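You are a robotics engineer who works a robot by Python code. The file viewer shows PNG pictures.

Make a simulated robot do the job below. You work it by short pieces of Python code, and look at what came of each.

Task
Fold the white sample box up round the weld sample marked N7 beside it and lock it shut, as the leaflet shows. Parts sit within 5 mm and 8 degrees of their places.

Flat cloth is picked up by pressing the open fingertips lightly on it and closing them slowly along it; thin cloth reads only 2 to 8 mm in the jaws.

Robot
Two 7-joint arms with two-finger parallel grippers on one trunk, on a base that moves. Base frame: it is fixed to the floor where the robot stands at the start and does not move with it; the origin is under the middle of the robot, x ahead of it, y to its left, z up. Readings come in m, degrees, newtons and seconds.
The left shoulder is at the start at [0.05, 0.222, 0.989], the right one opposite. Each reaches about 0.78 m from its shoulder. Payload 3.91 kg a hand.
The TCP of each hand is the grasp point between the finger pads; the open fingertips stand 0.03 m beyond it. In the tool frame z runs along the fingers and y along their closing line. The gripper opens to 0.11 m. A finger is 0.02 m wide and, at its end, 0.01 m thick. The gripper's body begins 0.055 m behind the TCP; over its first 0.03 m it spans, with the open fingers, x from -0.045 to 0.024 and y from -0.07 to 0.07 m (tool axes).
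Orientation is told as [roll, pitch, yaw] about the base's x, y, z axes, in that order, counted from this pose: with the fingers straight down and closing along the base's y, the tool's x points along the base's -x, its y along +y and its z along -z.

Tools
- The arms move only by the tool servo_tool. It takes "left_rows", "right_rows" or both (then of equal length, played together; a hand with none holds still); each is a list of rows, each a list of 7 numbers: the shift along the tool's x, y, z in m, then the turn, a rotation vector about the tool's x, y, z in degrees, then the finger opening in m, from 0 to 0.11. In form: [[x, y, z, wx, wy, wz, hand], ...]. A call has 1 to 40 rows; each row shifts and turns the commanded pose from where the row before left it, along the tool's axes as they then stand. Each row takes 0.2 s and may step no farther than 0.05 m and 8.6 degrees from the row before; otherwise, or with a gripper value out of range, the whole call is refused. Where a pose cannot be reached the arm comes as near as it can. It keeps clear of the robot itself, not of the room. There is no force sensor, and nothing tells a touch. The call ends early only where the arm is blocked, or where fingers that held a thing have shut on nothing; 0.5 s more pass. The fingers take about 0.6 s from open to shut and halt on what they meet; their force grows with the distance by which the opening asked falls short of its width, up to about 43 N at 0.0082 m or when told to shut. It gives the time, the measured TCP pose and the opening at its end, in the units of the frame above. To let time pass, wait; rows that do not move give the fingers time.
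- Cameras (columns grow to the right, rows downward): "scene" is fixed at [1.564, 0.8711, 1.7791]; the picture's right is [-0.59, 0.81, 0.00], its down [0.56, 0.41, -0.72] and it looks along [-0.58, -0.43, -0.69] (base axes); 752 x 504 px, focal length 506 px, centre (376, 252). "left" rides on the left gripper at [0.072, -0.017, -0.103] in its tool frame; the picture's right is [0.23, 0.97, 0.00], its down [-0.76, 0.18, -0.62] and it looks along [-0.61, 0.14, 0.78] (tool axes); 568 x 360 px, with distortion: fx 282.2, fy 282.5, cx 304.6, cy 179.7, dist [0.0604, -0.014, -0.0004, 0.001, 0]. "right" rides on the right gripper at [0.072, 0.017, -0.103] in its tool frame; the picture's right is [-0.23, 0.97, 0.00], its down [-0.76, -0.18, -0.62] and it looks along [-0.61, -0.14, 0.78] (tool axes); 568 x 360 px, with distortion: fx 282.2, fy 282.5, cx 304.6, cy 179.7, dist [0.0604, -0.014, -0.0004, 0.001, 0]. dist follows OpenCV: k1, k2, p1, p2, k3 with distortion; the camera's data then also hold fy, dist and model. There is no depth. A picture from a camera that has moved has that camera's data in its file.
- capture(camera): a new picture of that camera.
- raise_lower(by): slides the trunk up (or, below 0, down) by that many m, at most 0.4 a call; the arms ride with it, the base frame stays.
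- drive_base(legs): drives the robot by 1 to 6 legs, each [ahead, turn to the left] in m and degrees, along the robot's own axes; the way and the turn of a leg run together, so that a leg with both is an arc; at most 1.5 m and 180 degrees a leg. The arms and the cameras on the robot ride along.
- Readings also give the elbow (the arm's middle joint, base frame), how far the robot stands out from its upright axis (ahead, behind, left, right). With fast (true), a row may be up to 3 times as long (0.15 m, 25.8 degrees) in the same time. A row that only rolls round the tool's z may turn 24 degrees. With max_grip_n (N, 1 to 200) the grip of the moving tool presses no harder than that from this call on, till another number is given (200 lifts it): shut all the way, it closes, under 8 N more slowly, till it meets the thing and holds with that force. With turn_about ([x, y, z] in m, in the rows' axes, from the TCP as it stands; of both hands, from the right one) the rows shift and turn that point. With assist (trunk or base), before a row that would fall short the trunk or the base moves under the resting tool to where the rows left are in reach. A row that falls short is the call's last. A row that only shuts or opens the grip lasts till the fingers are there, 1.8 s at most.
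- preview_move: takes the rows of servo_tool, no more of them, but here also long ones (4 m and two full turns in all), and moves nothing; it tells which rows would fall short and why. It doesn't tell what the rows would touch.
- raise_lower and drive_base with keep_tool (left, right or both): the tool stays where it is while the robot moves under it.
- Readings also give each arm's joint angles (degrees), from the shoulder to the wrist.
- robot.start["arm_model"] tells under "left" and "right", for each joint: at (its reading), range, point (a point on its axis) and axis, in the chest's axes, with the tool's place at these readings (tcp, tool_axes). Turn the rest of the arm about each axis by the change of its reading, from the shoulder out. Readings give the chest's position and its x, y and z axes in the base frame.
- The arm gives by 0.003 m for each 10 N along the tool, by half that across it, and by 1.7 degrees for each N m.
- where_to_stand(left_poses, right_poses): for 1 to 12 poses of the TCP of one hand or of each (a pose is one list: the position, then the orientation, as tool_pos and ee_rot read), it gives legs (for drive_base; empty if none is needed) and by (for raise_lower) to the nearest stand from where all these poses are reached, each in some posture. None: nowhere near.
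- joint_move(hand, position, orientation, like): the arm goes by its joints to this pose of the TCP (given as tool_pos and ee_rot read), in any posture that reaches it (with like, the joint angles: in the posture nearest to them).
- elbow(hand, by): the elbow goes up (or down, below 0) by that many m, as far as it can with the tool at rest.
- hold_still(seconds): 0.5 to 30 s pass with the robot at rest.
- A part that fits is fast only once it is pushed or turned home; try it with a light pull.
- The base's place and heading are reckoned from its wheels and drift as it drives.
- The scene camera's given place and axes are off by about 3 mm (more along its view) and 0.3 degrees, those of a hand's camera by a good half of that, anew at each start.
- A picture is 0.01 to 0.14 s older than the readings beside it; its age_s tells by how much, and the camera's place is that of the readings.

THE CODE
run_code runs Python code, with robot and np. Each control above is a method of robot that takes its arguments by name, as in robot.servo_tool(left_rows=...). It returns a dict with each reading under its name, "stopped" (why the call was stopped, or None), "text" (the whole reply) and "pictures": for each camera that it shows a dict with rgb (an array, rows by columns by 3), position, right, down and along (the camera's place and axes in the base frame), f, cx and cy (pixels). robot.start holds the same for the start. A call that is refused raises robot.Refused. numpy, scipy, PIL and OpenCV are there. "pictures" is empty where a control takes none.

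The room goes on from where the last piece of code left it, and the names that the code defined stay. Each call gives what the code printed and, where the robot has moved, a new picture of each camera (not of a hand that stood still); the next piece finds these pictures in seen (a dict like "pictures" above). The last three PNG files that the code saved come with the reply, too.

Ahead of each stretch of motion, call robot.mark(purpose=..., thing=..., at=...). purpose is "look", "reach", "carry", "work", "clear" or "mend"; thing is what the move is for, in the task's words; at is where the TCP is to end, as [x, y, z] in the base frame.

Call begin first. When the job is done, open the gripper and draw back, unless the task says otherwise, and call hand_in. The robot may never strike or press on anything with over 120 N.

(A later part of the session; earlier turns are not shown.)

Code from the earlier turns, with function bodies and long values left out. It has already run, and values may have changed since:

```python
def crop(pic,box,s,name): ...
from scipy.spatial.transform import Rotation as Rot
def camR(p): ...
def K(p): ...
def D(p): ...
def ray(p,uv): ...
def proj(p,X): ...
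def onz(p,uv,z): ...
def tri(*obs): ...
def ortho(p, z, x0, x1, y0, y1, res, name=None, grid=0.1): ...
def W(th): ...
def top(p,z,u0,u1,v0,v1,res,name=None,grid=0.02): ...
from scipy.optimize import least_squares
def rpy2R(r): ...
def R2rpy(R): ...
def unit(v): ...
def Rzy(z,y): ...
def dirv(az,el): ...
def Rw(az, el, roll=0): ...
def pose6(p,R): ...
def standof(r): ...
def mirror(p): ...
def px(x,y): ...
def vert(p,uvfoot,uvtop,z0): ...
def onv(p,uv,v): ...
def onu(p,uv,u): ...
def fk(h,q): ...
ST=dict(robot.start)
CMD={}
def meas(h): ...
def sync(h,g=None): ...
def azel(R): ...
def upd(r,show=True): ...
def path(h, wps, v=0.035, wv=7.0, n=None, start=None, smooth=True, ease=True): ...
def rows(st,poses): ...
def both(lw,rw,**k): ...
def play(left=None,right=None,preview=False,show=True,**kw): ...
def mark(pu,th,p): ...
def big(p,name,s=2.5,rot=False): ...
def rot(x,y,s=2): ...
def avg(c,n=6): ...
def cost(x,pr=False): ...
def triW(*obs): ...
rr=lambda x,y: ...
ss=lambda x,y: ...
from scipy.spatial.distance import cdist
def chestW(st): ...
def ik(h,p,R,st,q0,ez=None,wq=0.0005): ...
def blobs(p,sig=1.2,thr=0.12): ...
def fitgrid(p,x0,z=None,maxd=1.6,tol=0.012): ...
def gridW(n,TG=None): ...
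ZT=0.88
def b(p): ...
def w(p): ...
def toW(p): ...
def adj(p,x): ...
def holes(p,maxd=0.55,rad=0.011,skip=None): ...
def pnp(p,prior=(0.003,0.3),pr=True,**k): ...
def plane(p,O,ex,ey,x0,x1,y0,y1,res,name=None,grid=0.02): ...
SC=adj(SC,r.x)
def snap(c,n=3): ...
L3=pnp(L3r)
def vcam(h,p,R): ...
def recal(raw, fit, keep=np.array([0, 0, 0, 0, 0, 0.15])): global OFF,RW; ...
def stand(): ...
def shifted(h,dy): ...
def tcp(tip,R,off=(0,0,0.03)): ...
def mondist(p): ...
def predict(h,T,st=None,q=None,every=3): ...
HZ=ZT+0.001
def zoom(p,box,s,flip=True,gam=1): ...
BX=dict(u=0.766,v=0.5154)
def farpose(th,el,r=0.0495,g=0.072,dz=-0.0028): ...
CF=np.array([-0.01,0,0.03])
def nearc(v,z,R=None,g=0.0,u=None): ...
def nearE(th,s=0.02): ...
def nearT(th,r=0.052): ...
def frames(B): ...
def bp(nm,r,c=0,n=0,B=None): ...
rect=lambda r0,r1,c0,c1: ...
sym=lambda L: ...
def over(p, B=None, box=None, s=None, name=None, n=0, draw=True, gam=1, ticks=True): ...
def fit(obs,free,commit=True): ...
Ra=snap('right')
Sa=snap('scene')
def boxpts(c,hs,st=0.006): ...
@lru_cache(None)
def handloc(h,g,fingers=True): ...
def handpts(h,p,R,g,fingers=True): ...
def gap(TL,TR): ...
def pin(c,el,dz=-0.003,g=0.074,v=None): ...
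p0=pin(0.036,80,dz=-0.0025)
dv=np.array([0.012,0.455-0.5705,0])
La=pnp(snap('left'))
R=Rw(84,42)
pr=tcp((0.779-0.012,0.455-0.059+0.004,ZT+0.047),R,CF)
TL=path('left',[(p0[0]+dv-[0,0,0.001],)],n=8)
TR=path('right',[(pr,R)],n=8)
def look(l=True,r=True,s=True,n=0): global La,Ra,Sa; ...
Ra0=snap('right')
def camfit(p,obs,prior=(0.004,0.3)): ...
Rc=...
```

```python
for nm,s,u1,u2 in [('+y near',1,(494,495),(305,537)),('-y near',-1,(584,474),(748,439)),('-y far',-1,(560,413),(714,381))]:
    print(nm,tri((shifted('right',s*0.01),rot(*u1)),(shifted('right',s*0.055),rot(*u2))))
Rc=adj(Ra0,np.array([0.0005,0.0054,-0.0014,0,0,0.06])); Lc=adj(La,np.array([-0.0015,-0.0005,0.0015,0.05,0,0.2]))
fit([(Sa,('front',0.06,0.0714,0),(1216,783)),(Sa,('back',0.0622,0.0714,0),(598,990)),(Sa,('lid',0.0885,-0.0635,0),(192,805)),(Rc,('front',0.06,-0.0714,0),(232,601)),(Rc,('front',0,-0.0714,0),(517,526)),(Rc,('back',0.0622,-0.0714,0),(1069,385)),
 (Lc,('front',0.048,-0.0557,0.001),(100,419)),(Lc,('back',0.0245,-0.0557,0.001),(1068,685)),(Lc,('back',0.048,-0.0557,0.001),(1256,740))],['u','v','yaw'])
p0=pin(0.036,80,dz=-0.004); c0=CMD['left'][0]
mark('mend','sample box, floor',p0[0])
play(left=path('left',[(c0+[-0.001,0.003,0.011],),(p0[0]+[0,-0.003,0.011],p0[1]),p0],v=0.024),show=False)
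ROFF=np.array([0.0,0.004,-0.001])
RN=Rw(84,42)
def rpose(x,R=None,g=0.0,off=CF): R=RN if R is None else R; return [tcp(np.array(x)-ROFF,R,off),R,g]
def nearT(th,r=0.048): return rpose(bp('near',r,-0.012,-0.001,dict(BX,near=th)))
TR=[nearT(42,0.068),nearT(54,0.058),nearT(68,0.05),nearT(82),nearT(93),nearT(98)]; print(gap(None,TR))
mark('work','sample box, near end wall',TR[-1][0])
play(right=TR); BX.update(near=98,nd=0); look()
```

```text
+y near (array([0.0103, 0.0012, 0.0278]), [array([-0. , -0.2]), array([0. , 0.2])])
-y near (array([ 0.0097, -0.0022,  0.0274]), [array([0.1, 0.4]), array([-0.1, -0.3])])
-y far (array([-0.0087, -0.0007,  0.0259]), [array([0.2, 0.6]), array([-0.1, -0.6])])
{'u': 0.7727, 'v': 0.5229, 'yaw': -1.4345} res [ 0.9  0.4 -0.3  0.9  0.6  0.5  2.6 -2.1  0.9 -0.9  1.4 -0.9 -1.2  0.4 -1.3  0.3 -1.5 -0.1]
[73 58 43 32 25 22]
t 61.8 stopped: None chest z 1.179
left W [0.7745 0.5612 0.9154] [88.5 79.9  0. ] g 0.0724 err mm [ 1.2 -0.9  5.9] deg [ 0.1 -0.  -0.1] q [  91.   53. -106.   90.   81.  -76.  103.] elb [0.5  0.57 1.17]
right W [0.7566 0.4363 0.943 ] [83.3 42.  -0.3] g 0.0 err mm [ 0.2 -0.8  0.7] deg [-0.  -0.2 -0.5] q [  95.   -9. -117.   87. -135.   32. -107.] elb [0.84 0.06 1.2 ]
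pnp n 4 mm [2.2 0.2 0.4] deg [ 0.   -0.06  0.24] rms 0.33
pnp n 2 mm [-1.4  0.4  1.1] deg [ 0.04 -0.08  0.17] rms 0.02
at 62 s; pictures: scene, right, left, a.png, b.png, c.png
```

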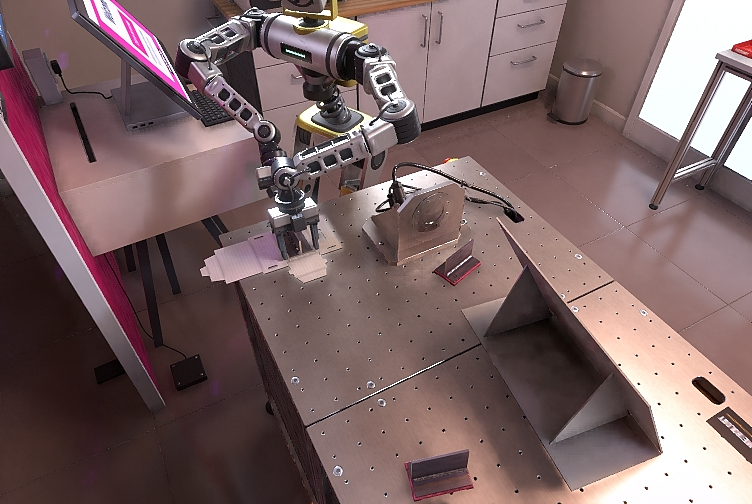

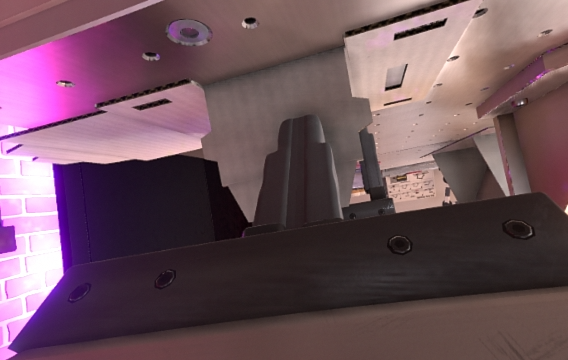

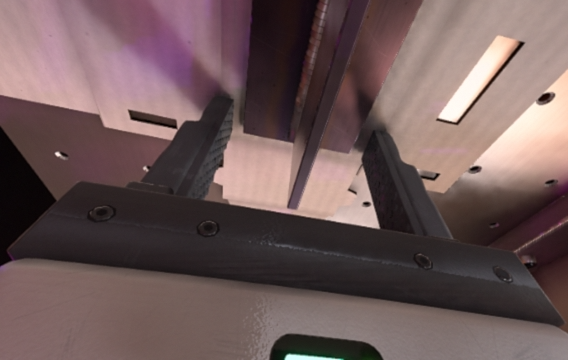

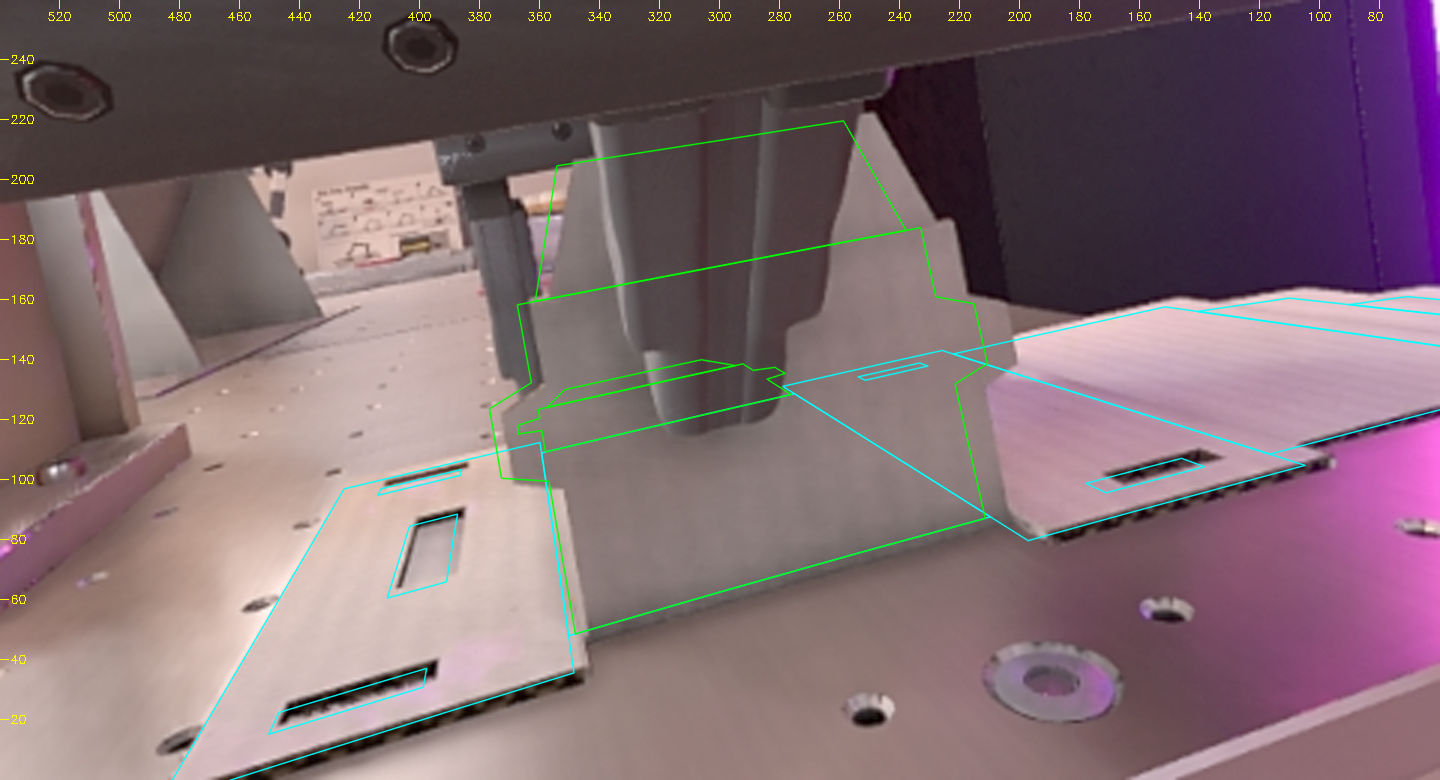

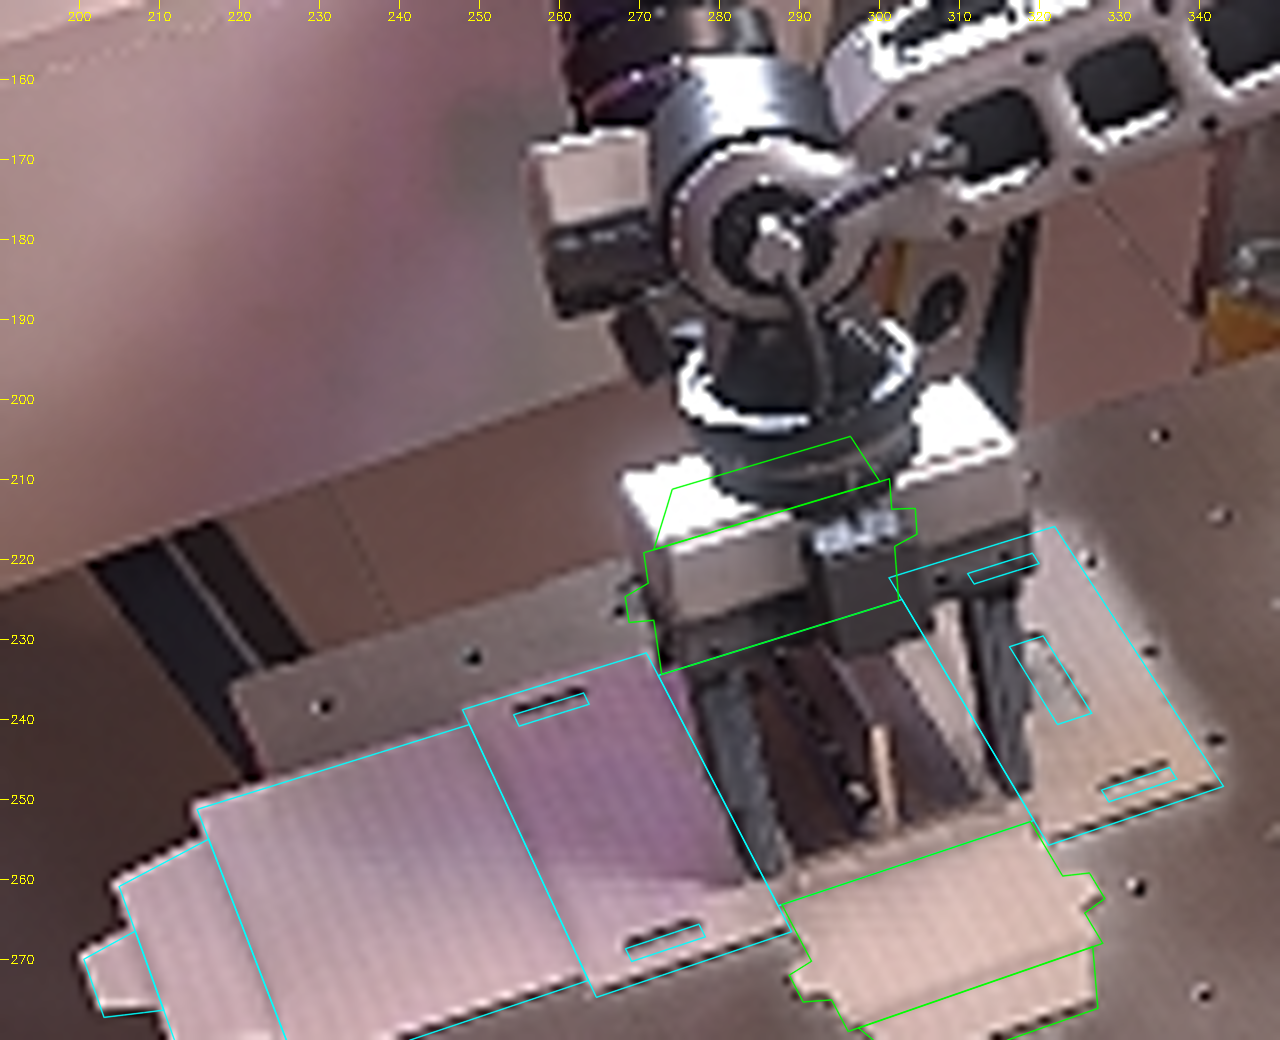

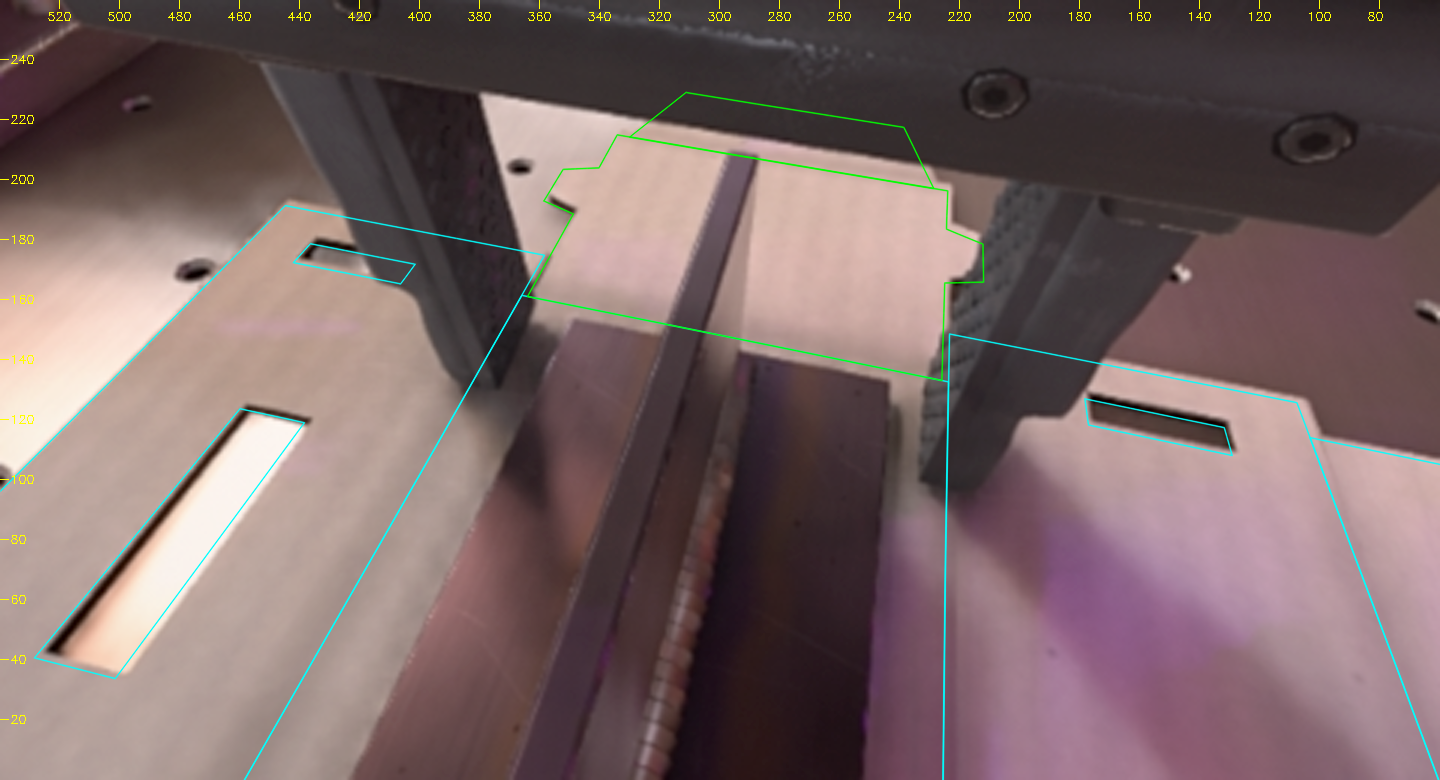

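```python
Ra0=snap('right'); over(Ra0)
Rc=camfit(Ra0,[((0.715,0.425,ZT),(540,830)) ][:0]+[((0.765,0.425,ZT),(868,709)),((0.815,0.425,ZT),(1166,611)),((0.665,0.475,ZT),(180,741)),((0.665,0.525,ZT),(262,603)),((0.865,0.425,ZT),(1420,528)),((0.615,0.625,ZT),(213,467)),((0.665,0.625,ZT),(335,472))][:5])
BX.update(u=0.7733,v=0.5235)
fit([(Rc,('front',0.001,-0.0714,0),(585,677)),(Rc,('back',0.0622,-0.0714,0),(1333,461)),(Rc,('nd',0.0245,-0.0295,-0.001),(574,159)),(Rc,('nd',0.0245,0.0295,-0.001),(874,113)),(Rc,('near',0.0595,0.0413,-0.001),(953,218)),(Rc,('near',0.042,-0.0493,-0.001),(503,408)),(Rc,('near',0.0295,-0.0493,-0.001),(514,483))],['u','v','yaw','near'],commit=False)
```

```text
cam mm [ 0.8  4.3 -0.2] [-0.04 -0.01  0.14] [ 0.1 -0.3  0.1  0.4 -0.5  0.3  0.7 -0.3 -0.2 -0.1]
{'u': 0.774, 'v': 0.5228, 'yaw': -1.3415, 'near': 95.2838} res [-0.3 -0.5 -0.1 -0.7  0.4  1.9  0.6  2.1  0.9 -0.5 -0.1 -0.1 -0.7  1. ]
at 62 s; pictures: none, as the robot has not moved
```

```python
BX.update(u=0.7737,v=0.523,yaw=-1.35)
TR=[nearT(80),nearT(60),nearT(50)]
mark('clear','sample box, near end wall',TR[-1][0])
play(right=TR)
RDX=np.array([0.0007,0.0045,-0.0006,0,0,0.1]); LDX=np.array([-0.0016,-0.0002,0.0013,0.05,0,0.18])
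def look(l=True,r=True,s=True,n=0,sbox=(200,160,360,290)):
    global La,Ra,Sa
    if r: Ra=adj(snap('right'),RDX); over(Ra,name='a.png',gam=0.7,n=n)
    if s: Sa=snap('scene'); over(Sa,name='b.png',box=sbox,s=7,n=n)
    if l: La=adj(snap('left'),LDX); over(La,name='c.png',n=n,gam=0.85)
BX.update(near=70); look(l=False,s=False)
```

```text
t 63.4 stopped: None chest z 1.1791
left W [0.7745 0.5612 0.9154] [88.5 79.9  0. ] g 0.0724 err mm [ 1.2 -0.9  5.9] deg [ 0.1 -0.  -0.1] q [  91.   53. -106.   90.   81.  -76.  103.] elb [0.5  0.57 1.17]
right W [0.7563 0.3979 0.9308] [83.3 42.  -0.3] g 0.0 err mm [-0.2 -2.   0. ] deg [-0.  -0.2 -0.5] q [  93.   -3. -116.   96. -144.   36. -103.] elb [0.86 0.03 1.19]
at 63 s; pictures: scene, right, a.png
```

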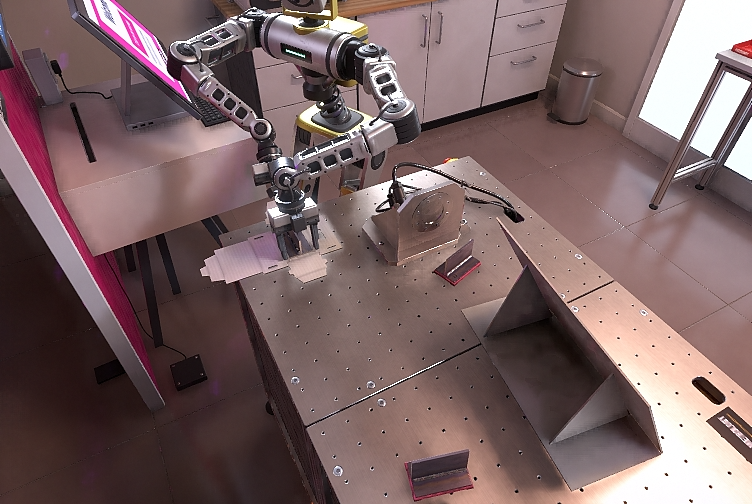

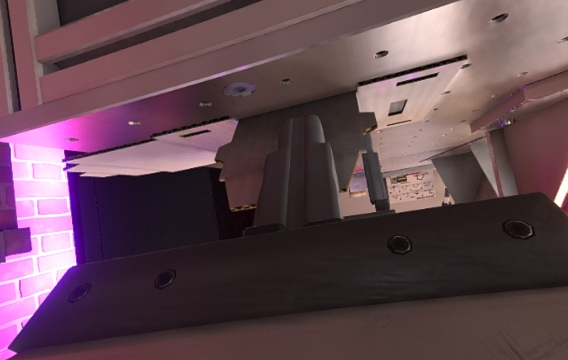

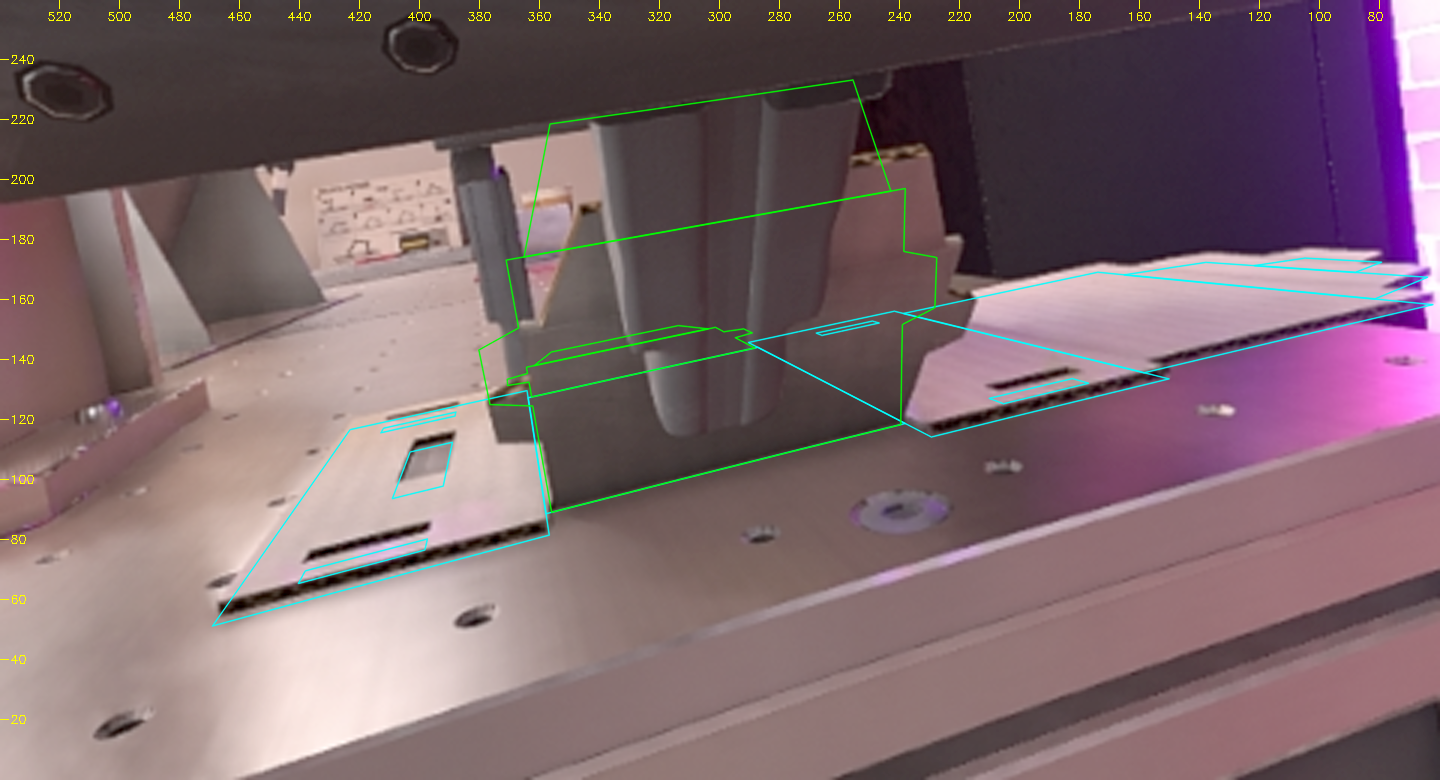

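```python
Rc=camfit(Ra,[((0.665,0.425,ZT),(120,724)),((0.715,0.425,ZT),(475,616)),((0.765,0.425,ZT),(761,535)),((0.815,0.425,ZT),(1003,467)),((0.865,0.425,ZT),(1216,410)),((0.915,0.425,ZT),(1404,361)),((0.665,0.475,ZT),(222,582))])
fit([(Rc,('front',0.001,-0.0714,0),(546,526)),(Rc,('front',0.06,-0.0714,0),(220,609)),(Rc,('back',0.0622,-0.0714,0),(1168,371)),(Rc,('nd',0.0245,-0.0295,0),(581,208)),(Rc,('nd',0.0245,0.0295,0),(926,150)),(Rc,('near',0.0595,0.0413,0),(962,238)),(Rc,('near',0.042,-0.0493,0),(490,396)),(Rc,('near',0.0295,-0.0493,-0.001),(498,441))],['u','v','yaw','near','nd'],commit=False)
c=meas('right')[0]+(Rc['position']-snap('right',1)['position'])+meas('right')[1]@[-0.009,0,0.027]; print(c,np.degrees(np.arctan2(c[2]-HZ,BX['v']-0.059-c[1])))
```

```text
cam mm [-0.6 -0.6 -1.5] [ 0.11 -0.03 -0.01] [ 0.  -0.  -0.2 -0.3 -0.1  0.3  0.1 -0.   0.4 -0.1 -0.3  0.1  0.1  0.2]
{'u': 0.7748, 'v': 0.5247, 'yaw': -1.9506, 'near': 47.7405, 'nd': 0.3243} res [ 0.   0.6 -0.5 -0.1  0.3 -0.4  0.4  0.3 -1.6  0.7  0.9 -0.7  0.8 -0.3  0.   0.5]
[0.7594 0.4277 0.9173] 44.939801514855
at 63 s; pictures: none, as the robot has not moved
```

```python
BX.update(u=0.774,v=0.5238,yaw=-1.5)
p=CMD['right'][0]+[0,-0.048,-0.002]
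mark('clear','sample box, near end wall',p)
play(right=path('right',[(p,)],v=0.03))
RDX=np.array([0.0004,0.0043,-0.0012,0,0,0.1]); BX.update(near=40); look(l=False)
```

```text
t 64.5 stopped: None chest z 1.1791
left W [0.7745 0.5613 0.9154] [88.5 79.9  0. ] g 0.0724 err mm [ 1.2 -0.8  5.9] deg [ 0.1 -0.  -0.1] q [  91.   53. -106.   90.   81.  -76.  103.] elb [0.5  0.57 1.17]
right W [0.7582 0.3508 0.927 ] [83.5 41.9 -0.2] g 0.0 err mm [ 1.7 -1.1 -1.8] deg [ 0.1 -0.1 -0.3] q [  92.    6. -116.  107. -150.   40. -100.] elb [ 0.88 -0.    1.18]
at 64 s; pictures: scene, right, a.png, b.png
```

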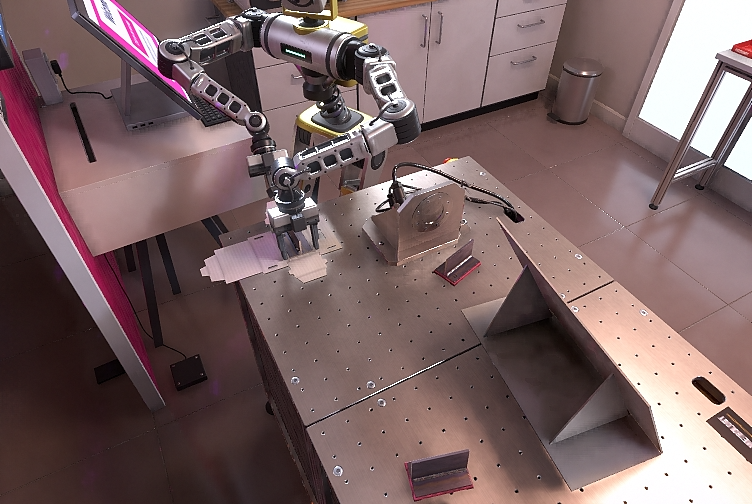

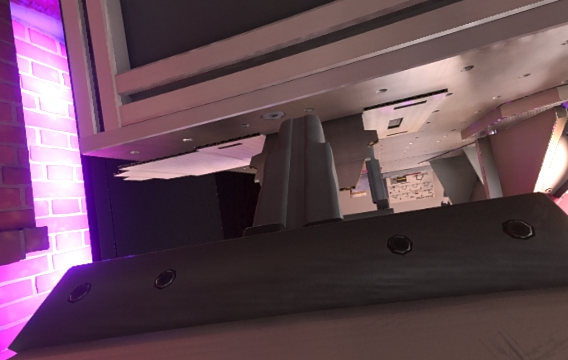

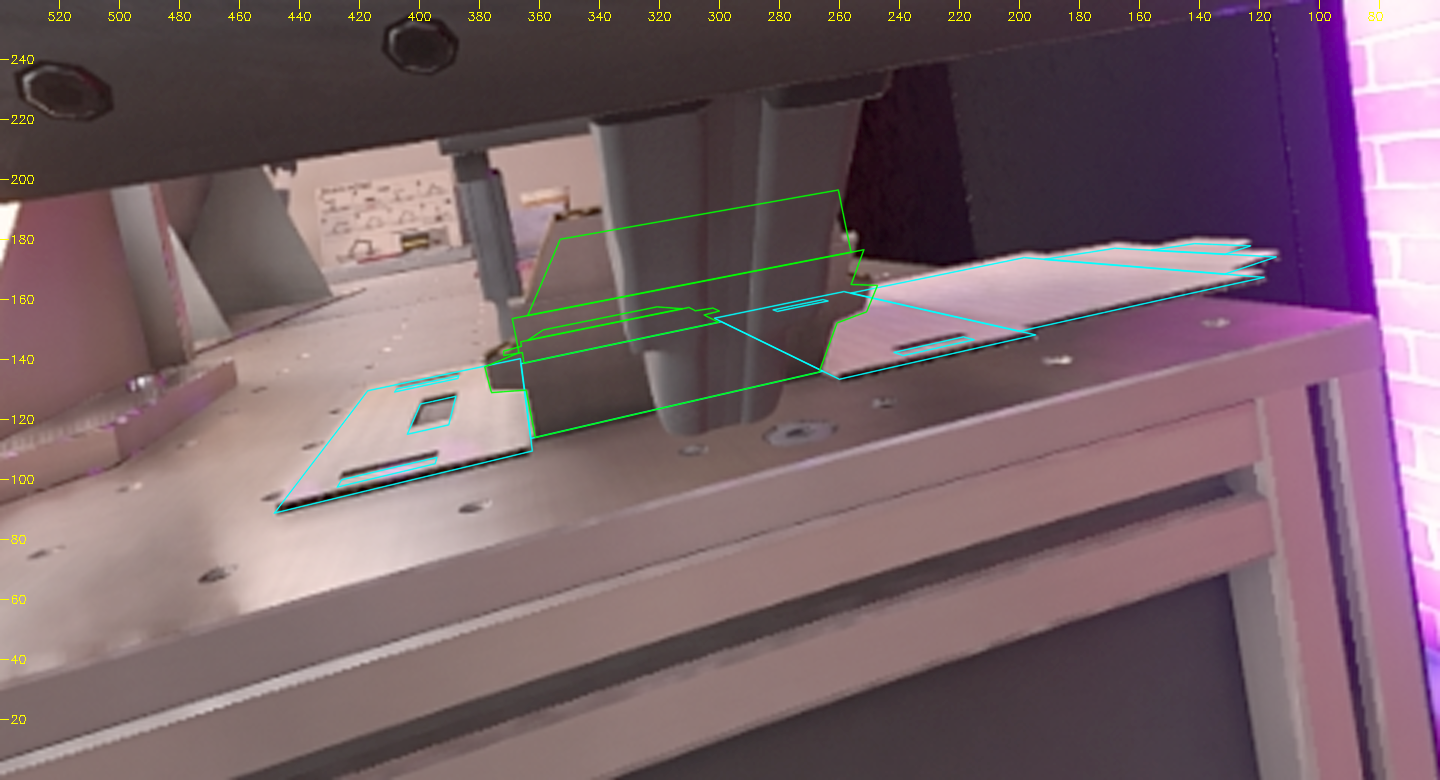

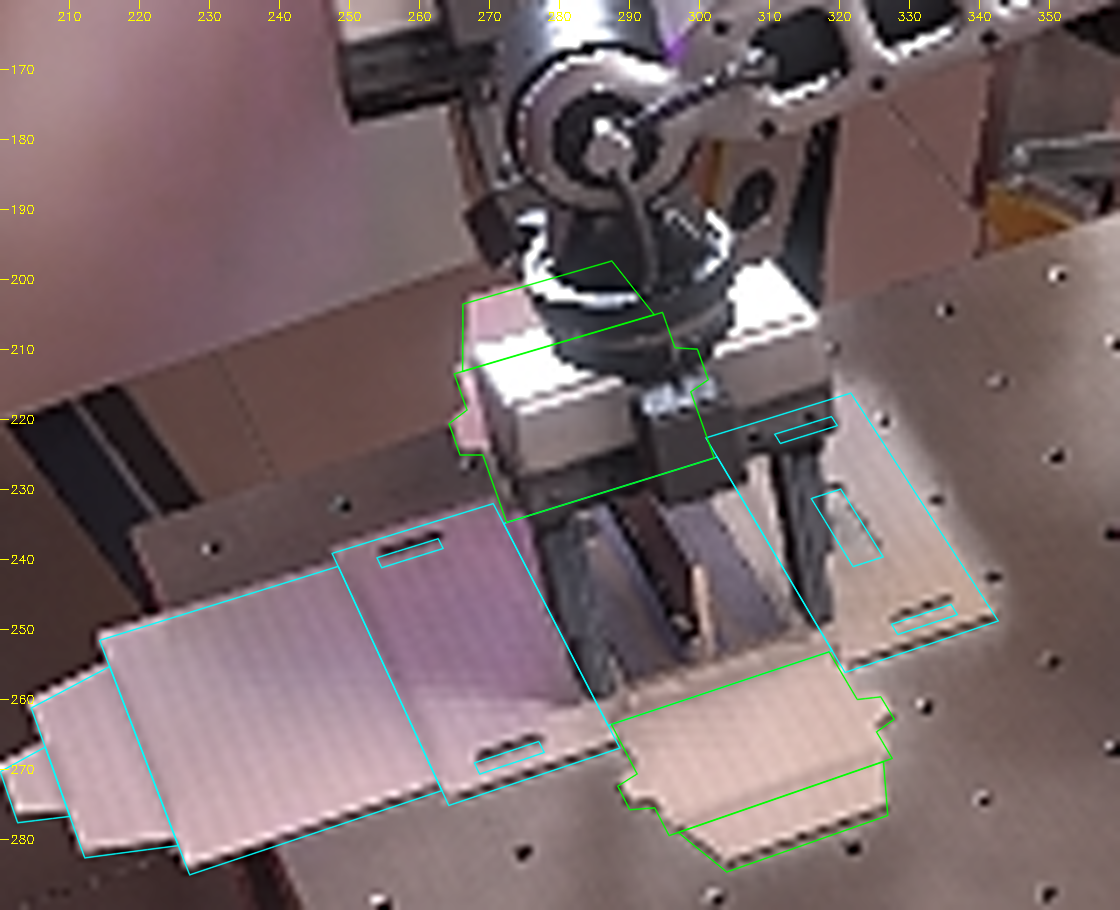

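```python
Rc=camfit(Ra,[((0.665,0.425,ZT),(214,574)),((0.715,0.425,ZT),(474,507)),((0.765,0.425,ZT),(693,450)),((0.815,0.425,ZT),(884,402)),((0.865,0.425,ZT),(1057,360)),((0.915,0.425,ZT),(1215,323)),(('front',0.06,-0.0714,0),(276,510)),(('front',0.001,-0.0714,0),(529,449))])
fit([(Rc,('nd',0.0245,-0.0295,0),(555,218)),(Rc,('near',0.0595,0.0413,0),(857,234)),(Rc,('near',0.042,-0.0493,0),(486,357))],['near'])
```

```text
cam mm [ 0.  -0.1  0.9] [-0.26 -0.06  0.08] [-0.4  0.2  0.2  0.4  0.1  0.1 -0.3 -0.  -0.1 -0.1  0.1  0.1  0.3 -0.4  0.2 -0.5]
{'near': 43.9755} res [-0.2  0.2 -0.1 -0.9  0.8  0.6]
at 64 s; pictures: none, as the robot has not moved
```

```python
st=stand(); print(st)
def scan(h,items,ezs):
    for nm,p,R in items:
        out=[]
        for ez in ezs:
            q,e,pts=ik(h,p,R,st,np.array(ST[h+'_joint angles']),ez)
            seg=np.r_[np.linspace(pts[1],pts[3],6),np.linspace(pts[3],pts[5],8)]
            cl=min(mondist(x) for x in seg) if h=='right' else cdist(seg,[[0.525,0.605,1.085],[0.48,0.56,1.09],[0.55,0.715,1.085],[0.586,0.715,1.05]]).min()
            out.append(f"{np.round(q).astype(int)} e{e:.2f} z{pts[3][2]:.2f} c{cl:.2f}")
        print(nm,' | '.join(out))
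it=[]
for az,el in [(90,45),(100,45),(90,52),(100,52)]:
    R=Rw(az,el); it+=[(f'back0 {az} {el}',tcp((0.88,0.393,0.864),R,CF),R)]
for az,el in [(75,45),(85,45),(85,52)]:
    R=Rw(az,el); it+=[(f'front0 {az} {el}',tcp((0.69,0.393,0.864),R,CF),R)]
R=Rw(90,45,-18); it+=[('pinch',tcp((0.732,0.45,0.91),R),R)]
R=Rw(90,45,18); it+=[('pinch',tcp((0.732,0.45,0.91),R),R)]
scan('right',it,(1.17,1.21,1.25))
it=[]
for az,el in [(0,48),(0,85),(20,48)]:
    R=Rw(az,el); it+=[(f'pin {az} {el}',tcp((0.77,0.465,0.89),R),R)]
R=Rot.from_euler('x',-25,degrees=True).as_matrix()@Rw(0,80); print(R[:,2]); it+=[('hook',tcp((0.80,0.633,0.885),R,(0,0.055,0.03)),R)]
R=Rw(0,75); it+=[('hold',tcp((0.785,0.49,0.957),R),R)]
scan('left',it,(1.2,1.28,1.36))
```

```text
(np.float64(0.4691248928329601), np.float64(0.056034432755462146), np.float64(25.26950266385681), np.float64(1.1791))
back0 90 45 [  90    6 -124   80 -103   12 -156] e0.00 z1.17 c0.08 | [  99   -1 -139   80 -145    1 -100] e0.00 z1.21 c0.13 | [  99   -1 -139   80 -164    1  -80] e0.00 z1.21 c0.13
back0 100 45 [  98   -1 -140   73 -164  -11  -88] e0.00 z1.20 c0.13 | [  99   -3 -143   73 -152  -12  -98] e0.00 z1.21 c0.14 | [ 101   -5 -147   73 -136  -14 -109] e0.00 z1.22 c0.15
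back0 90 52 [  90    5 -120   77  -90   23 -169] e0.00 z1.17 c0.09 | [  97    0 -131   77  -76   14 -172] e0.00 z1.20 c0.12 | [  97    0 -132   77  -76   14 -172] e0.00 z1.20 c0.12
back0 100 52 [  93    4 -125   78  -90   18 -172] e0.13 z1.18 c0.10 | [  93    4 -125   78  -90   18 -172] e0.13 z1.18 c0.10 | [  93    4 -125   78  -90   18 -172] e0.13 z1.18 c0.10
front0 75 45 [  90  -14 -123  102 -153   53  -78] e0.00 z1.17 c0.17 | [  99  -20 -129  102 -152   48  -66] e0.00 z1.21 c0.22 | [ 103  -23 -132  102 -153   46  -60] e0.00 z1.23 c0.23
front0 85 45 [  90   -9 -123  103 -155   43  -87] e0.00 z1.17 c0.15 | [  99  -15 -130  103 -158   39  -72] e0.00 z1.21 c0.20 | [ 107  -23 -137  103 -163   35  -54] e0.00 z1.25 c0.24
front0 85 52 [  90   -9 -119  100 -138   44 -102] e0.00 z1.17 c0.15 | [  99  -15 -126  100 -139   37  -90] e0.00 z1.21 c0.19 | [ 108  -22 -133  100 -143   30  -74] e0.00 z1.25 c0.24
pinch [  90   -7 -111   88 -129   34 -142] e0.00 z1.17 c0.15 | [  98  -11 -120   88 -129   27 -130] e0.00 z1.21 c0.18 | [ 107  -18 -129   88 -136   18 -110] e0.00 z1.25 c0.23
pinch [  90   -7 -111   88 -129   34 -106] e0.00 z1.17 c0.15 | [  98  -11 -120   88 -129   27  -94] e0.00 z1.21 c0.18 | [ 107  -17 -129   88 -136   19  -74] e0.00 z1.25 c0.23
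[ 0.1736 -0.4162 -0.8925]
pin 0 48 [ 109   71 -140  126   32  -30   63] e0.00 z1.20 c0.06 | [ 114   68 -147  126   28  -28   69] e0.00 z1.21 c0.07 | [ 114   68 -147  126   28  -28   69] e0.00 z1.21 c0.07
pin 0 85 [  99   53 -115  105   88  -67   27] e0.00 z1.20 c0.11 | [ 118   43 -142  105  101  -51   25] e0.00 z1.27 c0.17 | [ 121   40 -147  105  105  -47   24] e0.00 z1.29 c0.19
pin 20 48 [ 104   63 -136  130   22  -52   93] e0.00 z1.20 c0.08 | [ 112   58 -147  130   19  -50  102] e0.00 z1.23 c0.10 | [ 112   58 -147  130   19  -50  102] e0.00 z1.23 c0.10
hook [  99   49 -125   59  139  -71  -28] e0.00 z1.20 c0.11 | [ 108   43 -147   59  158  -66  -37] e0.00 z1.23 c0.13 | [ 108   43 -147   59  158  -66  -37] e0.00 z1.23 c0.13
hold [  99   62 -103  109   87  -70   22] e0.00 z1.20 c0.11 | [ 126   53 -139  109  100  -52   21] e0.00 z1.28 c0.17 | [ 131   48 -147  109  104  -47   20] e0.00 z1.30 c0.19
at 64 s; pictures: none, as the robot has not moved
```

```python
print('tie',tri((SC,(462.9,184.3)),(L3,(556,228))))
curve=np.array([(487,229),(500,229),(515,226),(535,223),(550,222),(558,223)],float); cv_=np.vstack([np.linspace(a,c,20) for a,c in zip(curve,curve[1:])])
for uv in [(400,164),(407,164),(415,165),(425,167.5),(435,171),(445,175.5)]:
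    o,d=ray(SC,uv); X=np.array([o+d*(z-o[2])/d[2] for z in np.arange(1.0,1.2,0.002)]); dd=cdist(proj(L3,X),cv_).min(1); print(uv,X[dd.argmin()],dd.min().round(1))
it=[]
for az,el in [(70,45),(80,45),(80,50)]:
    R=Rw(az,el); it+=[(f'back0 {az} {el}',tcp((0.88,0.393,0.864),R,CF),R)]
scan('right',it,(1.17,1.21,1.25))
it=[]
for az,el in [(30,48),(40,45)]:
    R=Rw(az,el); it+=[(f'pin {az} {el}',tcp((0.77,0.465,0.89),R),R)]
scan('left',it,(1.2,1.24,1.28))
```

```text
tie (array([0.3111, 0.5957, 0.9588]), [array([ 0.3, -0.6]), array([-1.3, -0.7])])
(400, 164) [0.4663 0.5206 1.026 ] 0.7
(407, 164) [0.4441 0.5192 1.018 ] 0.7
(415, 165) [0.4231 0.5255 1.012 ] 0.9
(425, 167.5) [0.396  0.5331 1.    ] 1.1
(435, 171) [0.3812 0.5588 1.    ] 10.4
(445, 175.5) [0.369  0.5879 1.    ] 20.6
back0 70 45 [  90    3 -123   86 -144   31  -99] e0.00 z1.17 c0.10 | [  99   -4 -135   86 -150   25  -79] e0.00 z1.21 c0.14 | [ 106  -12 -147   86 -164   20  -51] e0.00 z1.24 c0.19
back0 80 45 [  90    5 -124   84 -135   21 -116] e0.00 z1.17 c0.09 | [  99   -2 -137   84 -152   14  -85] e0.00 z1.21 c0.13 | [ 101   -4 -141   84 -164   12  -69] e0.00 z1.22 c0.15
back0 80 50 [  90    5 -121   82 -117   25 -134] e0.00 z1.17 c0.09 | [  99   -2 -134   82 -119   15 -119] e0.00 z1.21 c0.13 | [ 106  -11 -147   82 -154    6  -70] e0.00 z1.24 c0.19
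pin 30 48 [ 101   58 -134  131   23  -63  104] e0.00 z1.20 c0.09 | [ 112   50 -147  131   22  -59  115] e0.00 z1.24 c0.12 | [ 112   50 -147  131   22  -59  115] e0.00 z1.24 c0.12
pin 40 45 [ 100   50 -134  131   23  -74  118] e0.00 z1.20 c0.10 | [ 110   42 -146  131   24  -70  128] e0.00 z1.24 c0.15 | [ 110   42 -147  131   24  -69  129] e0.00 z1.24 c0.15
at 64 s; pictures: none, as the robot has not moved
```

```python
FIX=np.array([[0.47,0.52,1.035],[0.42,0.525,1.02],[0.53,0.62,1.06],[0.55,0.715,1.085],[0.586,0.715,1.05],[0.56,0.62,0.99],[0.5,0.54,1.0]])
def predict(h,T,st=None,q=None,every=3):
    st=st or stand(); q=np.array(ST[h+'_joint angles']) if q is None else q
    for i,(p,R,g) in enumerate(T):
        q,e,pts=ik(h,p,R,st,q,wq=0.01)
        seg=np.r_[np.linspace(pts[1],pts[3],6),np.linspace(pts[3],pts[5],8)]
        cl=min(mondist(x) for x in seg) if h=='right' else cdist(seg,FIX).min()
        if i%every==0 or i==len(T)-1 or e>0.01: print(h[0],i,np.round(p,3),np.round(q),round(e,3),'elb',np.round(pts[3],2),'clear',round(cl,3))
    return q
ROFF=np.array([0.0005,0.002,0.0008])
RB=Rw(76,48)
pL=CMD['left'][0]+[0.008,0.4525-0.5238,0]
mark('work','sample box, floor',pL)
upd(robot.elbow(hand='right',by=0.035),False)
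TR=path('right',[rpose((0.83,0.36,0.905),Rw(80,45)),rpose((0.878,0.352,0.888),RB)],v=0.03)
TL=[CMD['left']]*2+path('left',[(pL,)],v=0.016)
predict('right',TR)
play(left=TL,right=TR)
BX.update(u=0.782,v=0.4535); look()
```

```text
r 0 [0.769 0.347 0.928] [ 100.    3. -124.  107. -153.   34.  -89.] 0.0 elb [0.87 0.   1.22] clear 0.122
r 3 [0.838 0.328 0.915] [ 103.    6. -130.  101. -148.   26.  -92.] 0.0 elb [ 0.88 -0.02  1.23] clear 0.117
r 5 [0.871 0.323 0.903] [ 104.    5. -134.   96. -143.   21.  -93.] 0.0 elb [ 0.88 -0.01  1.24] clear 0.122
t 67.9 stopped: None chest z 1.179
left W [0.7819 0.4918 0.9141] [88.8 79.5  0. ] g 0.0725 err mm [0.6 1.1 4.6] deg [ 0.5 -0.   0.2] q [  92.   48. -107.   99.   79.  -79.  116.] elb [0.52 0.56 1.18]
right W [0.8711 0.3225 0.9027] [75.3 48.  -0.4] g 0.0 err mm [ 0.2 -0.8 -0.1] deg [-0.1 -0.3 -0.4] q [  98.   10. -126.   97. -137.   27. -107.] elb [ 0.89 -0.03  1.21]
at 68 s; pictures: scene, right, left, a.png, b.png, c.png
```

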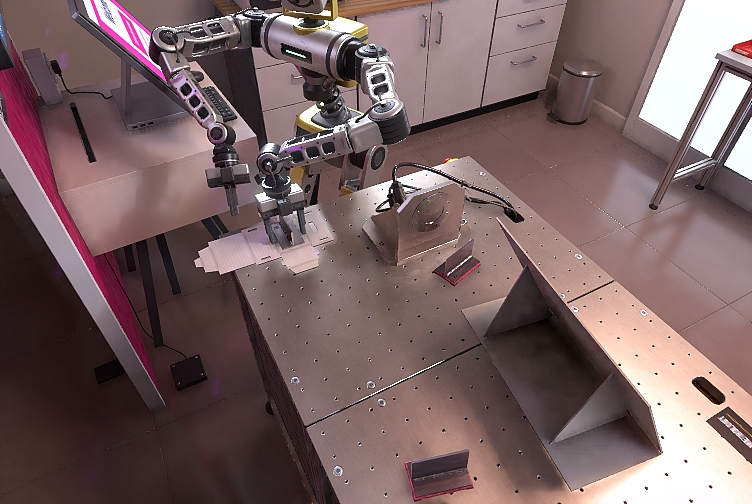

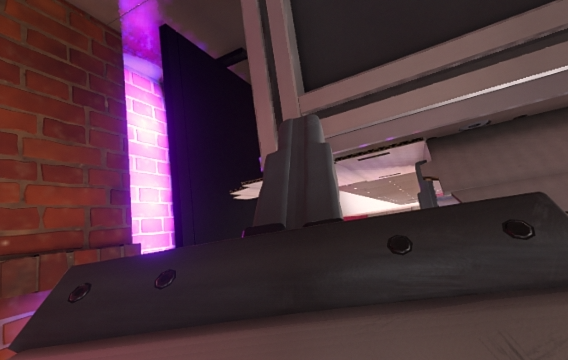

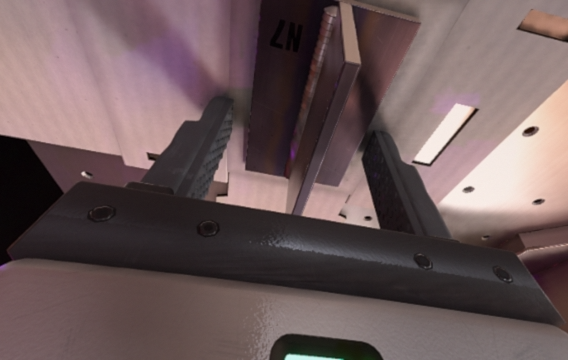

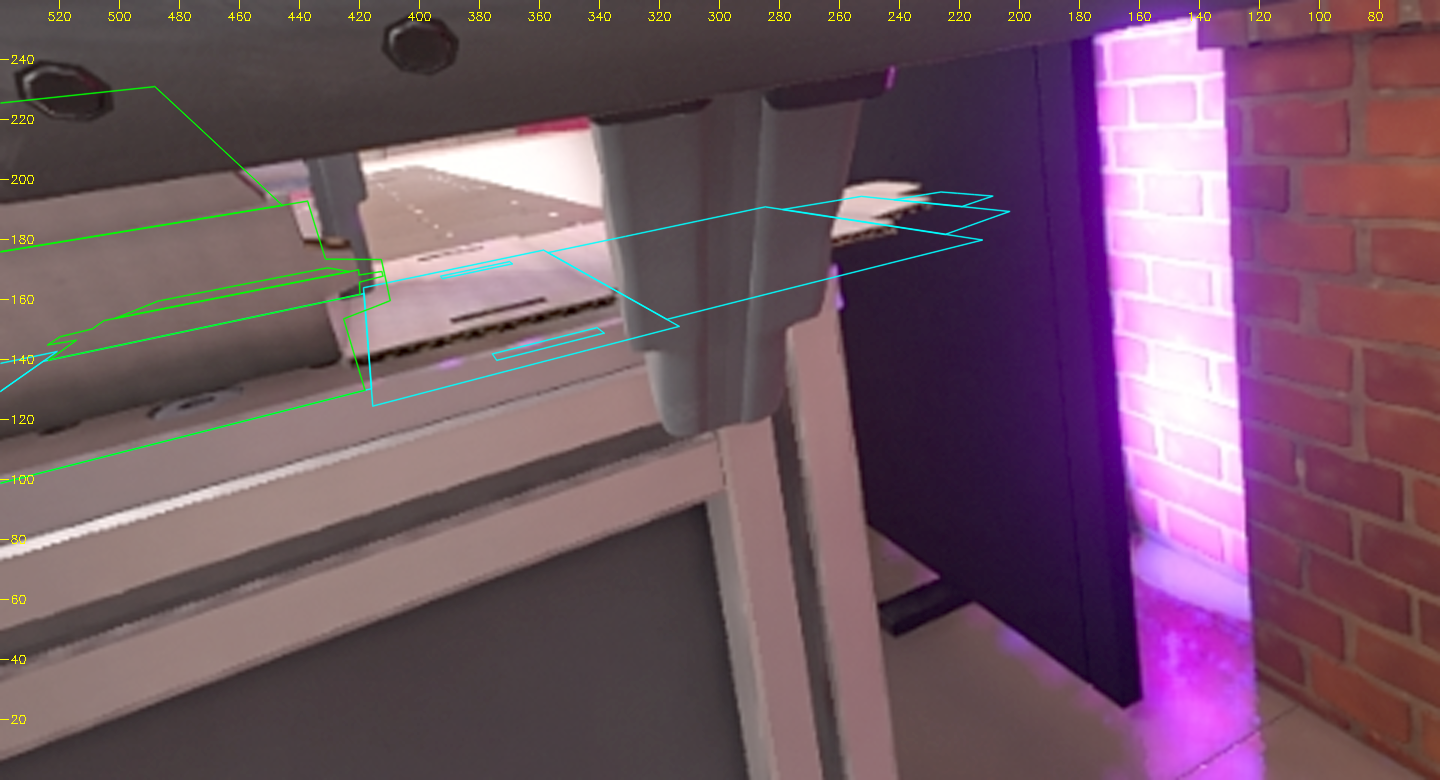

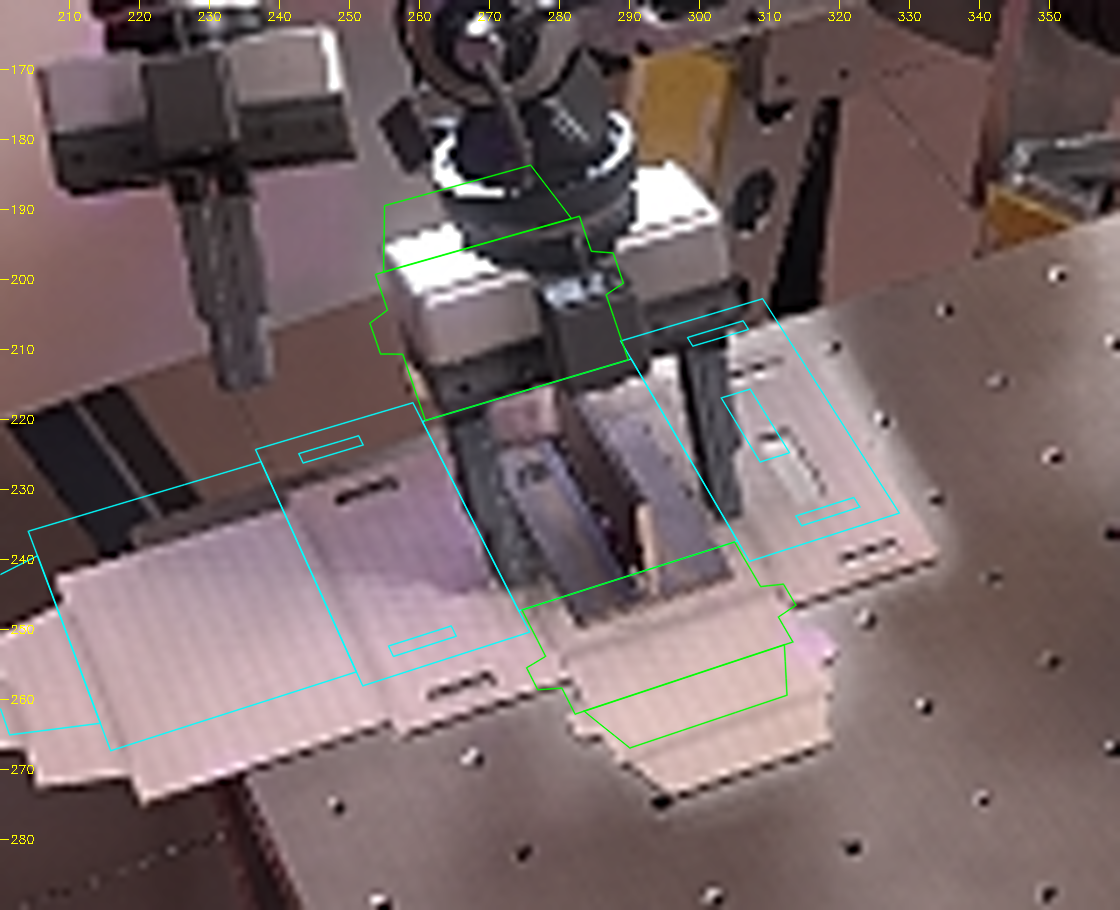

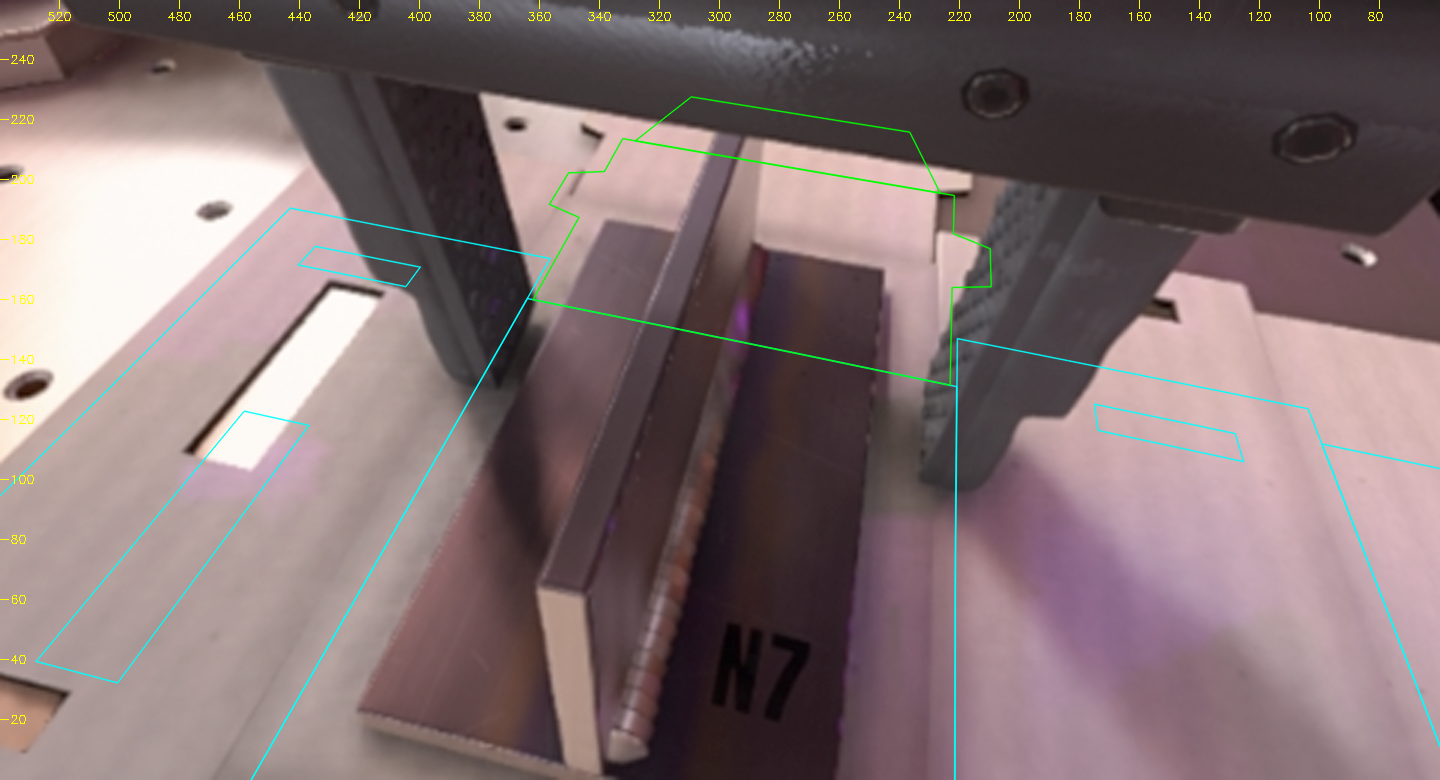

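```python
BX.update(v=0.486,u=0.779)
fit([(La,('back',0.0622,0.0714,0.001),(1245,284)),(La,('front',0.0355,0.021,0.001),(328,282)),(La,('front',0.0355,-0.021,0.001),(184,451)),(La,('front',0.0245,-0.0557,0.001),(71,692)),(Sa,('front',0.06,0.0714,0),(938,561)),(Sa,('lid',0.0885,0.0635,0),(142,803))],['u','v','yaw'])
need=BX['v']-0.453; pL=CMD['left'][0]+[0.0,-need/0.55,0]; print(need,pL)
mark('work','sample box, floor',pL)
TL=path('left',[(pL,)],v=0.016); print(gap(TL,None))
play(left=TL)
BX.update(v=0.453); look()
```

```text
{'u': 0.7796, 'v': 0.4857, 'yaw': -1.3855} res [-0.4  0.7 -1.   1.3  0.2 -0.2  0.7 -0.4  0.3  0.1  0.1  0.7]
0.03270000000000001 [0.7813 0.4313 0.9095]
[57 44 33 22 17]
t 69.4 stopped: None chest z 1.179
left W [0.7825 0.4336 0.9141] [88.3 79.5 -0.5] g 0.0725 err mm [1.3 2.3 4.6] deg [ 0.5 -0.1  0.2] q [  91.   43. -106.  104.   78.  -81.  127.] elb [0.55 0.55 1.18]
right W [0.8713 0.3225 0.9026] [75.3 48.  -0.4] g 0.0 err mm [ 0.4 -0.8 -0.2] deg [-0.1 -0.3 -0.4] q [  98.   10. -126.   97. -137.   27. -107.] elb [ 0.89 -0.03  1.21]
at 69 s; pictures: scene, left, a.png, b.png, c.png
```

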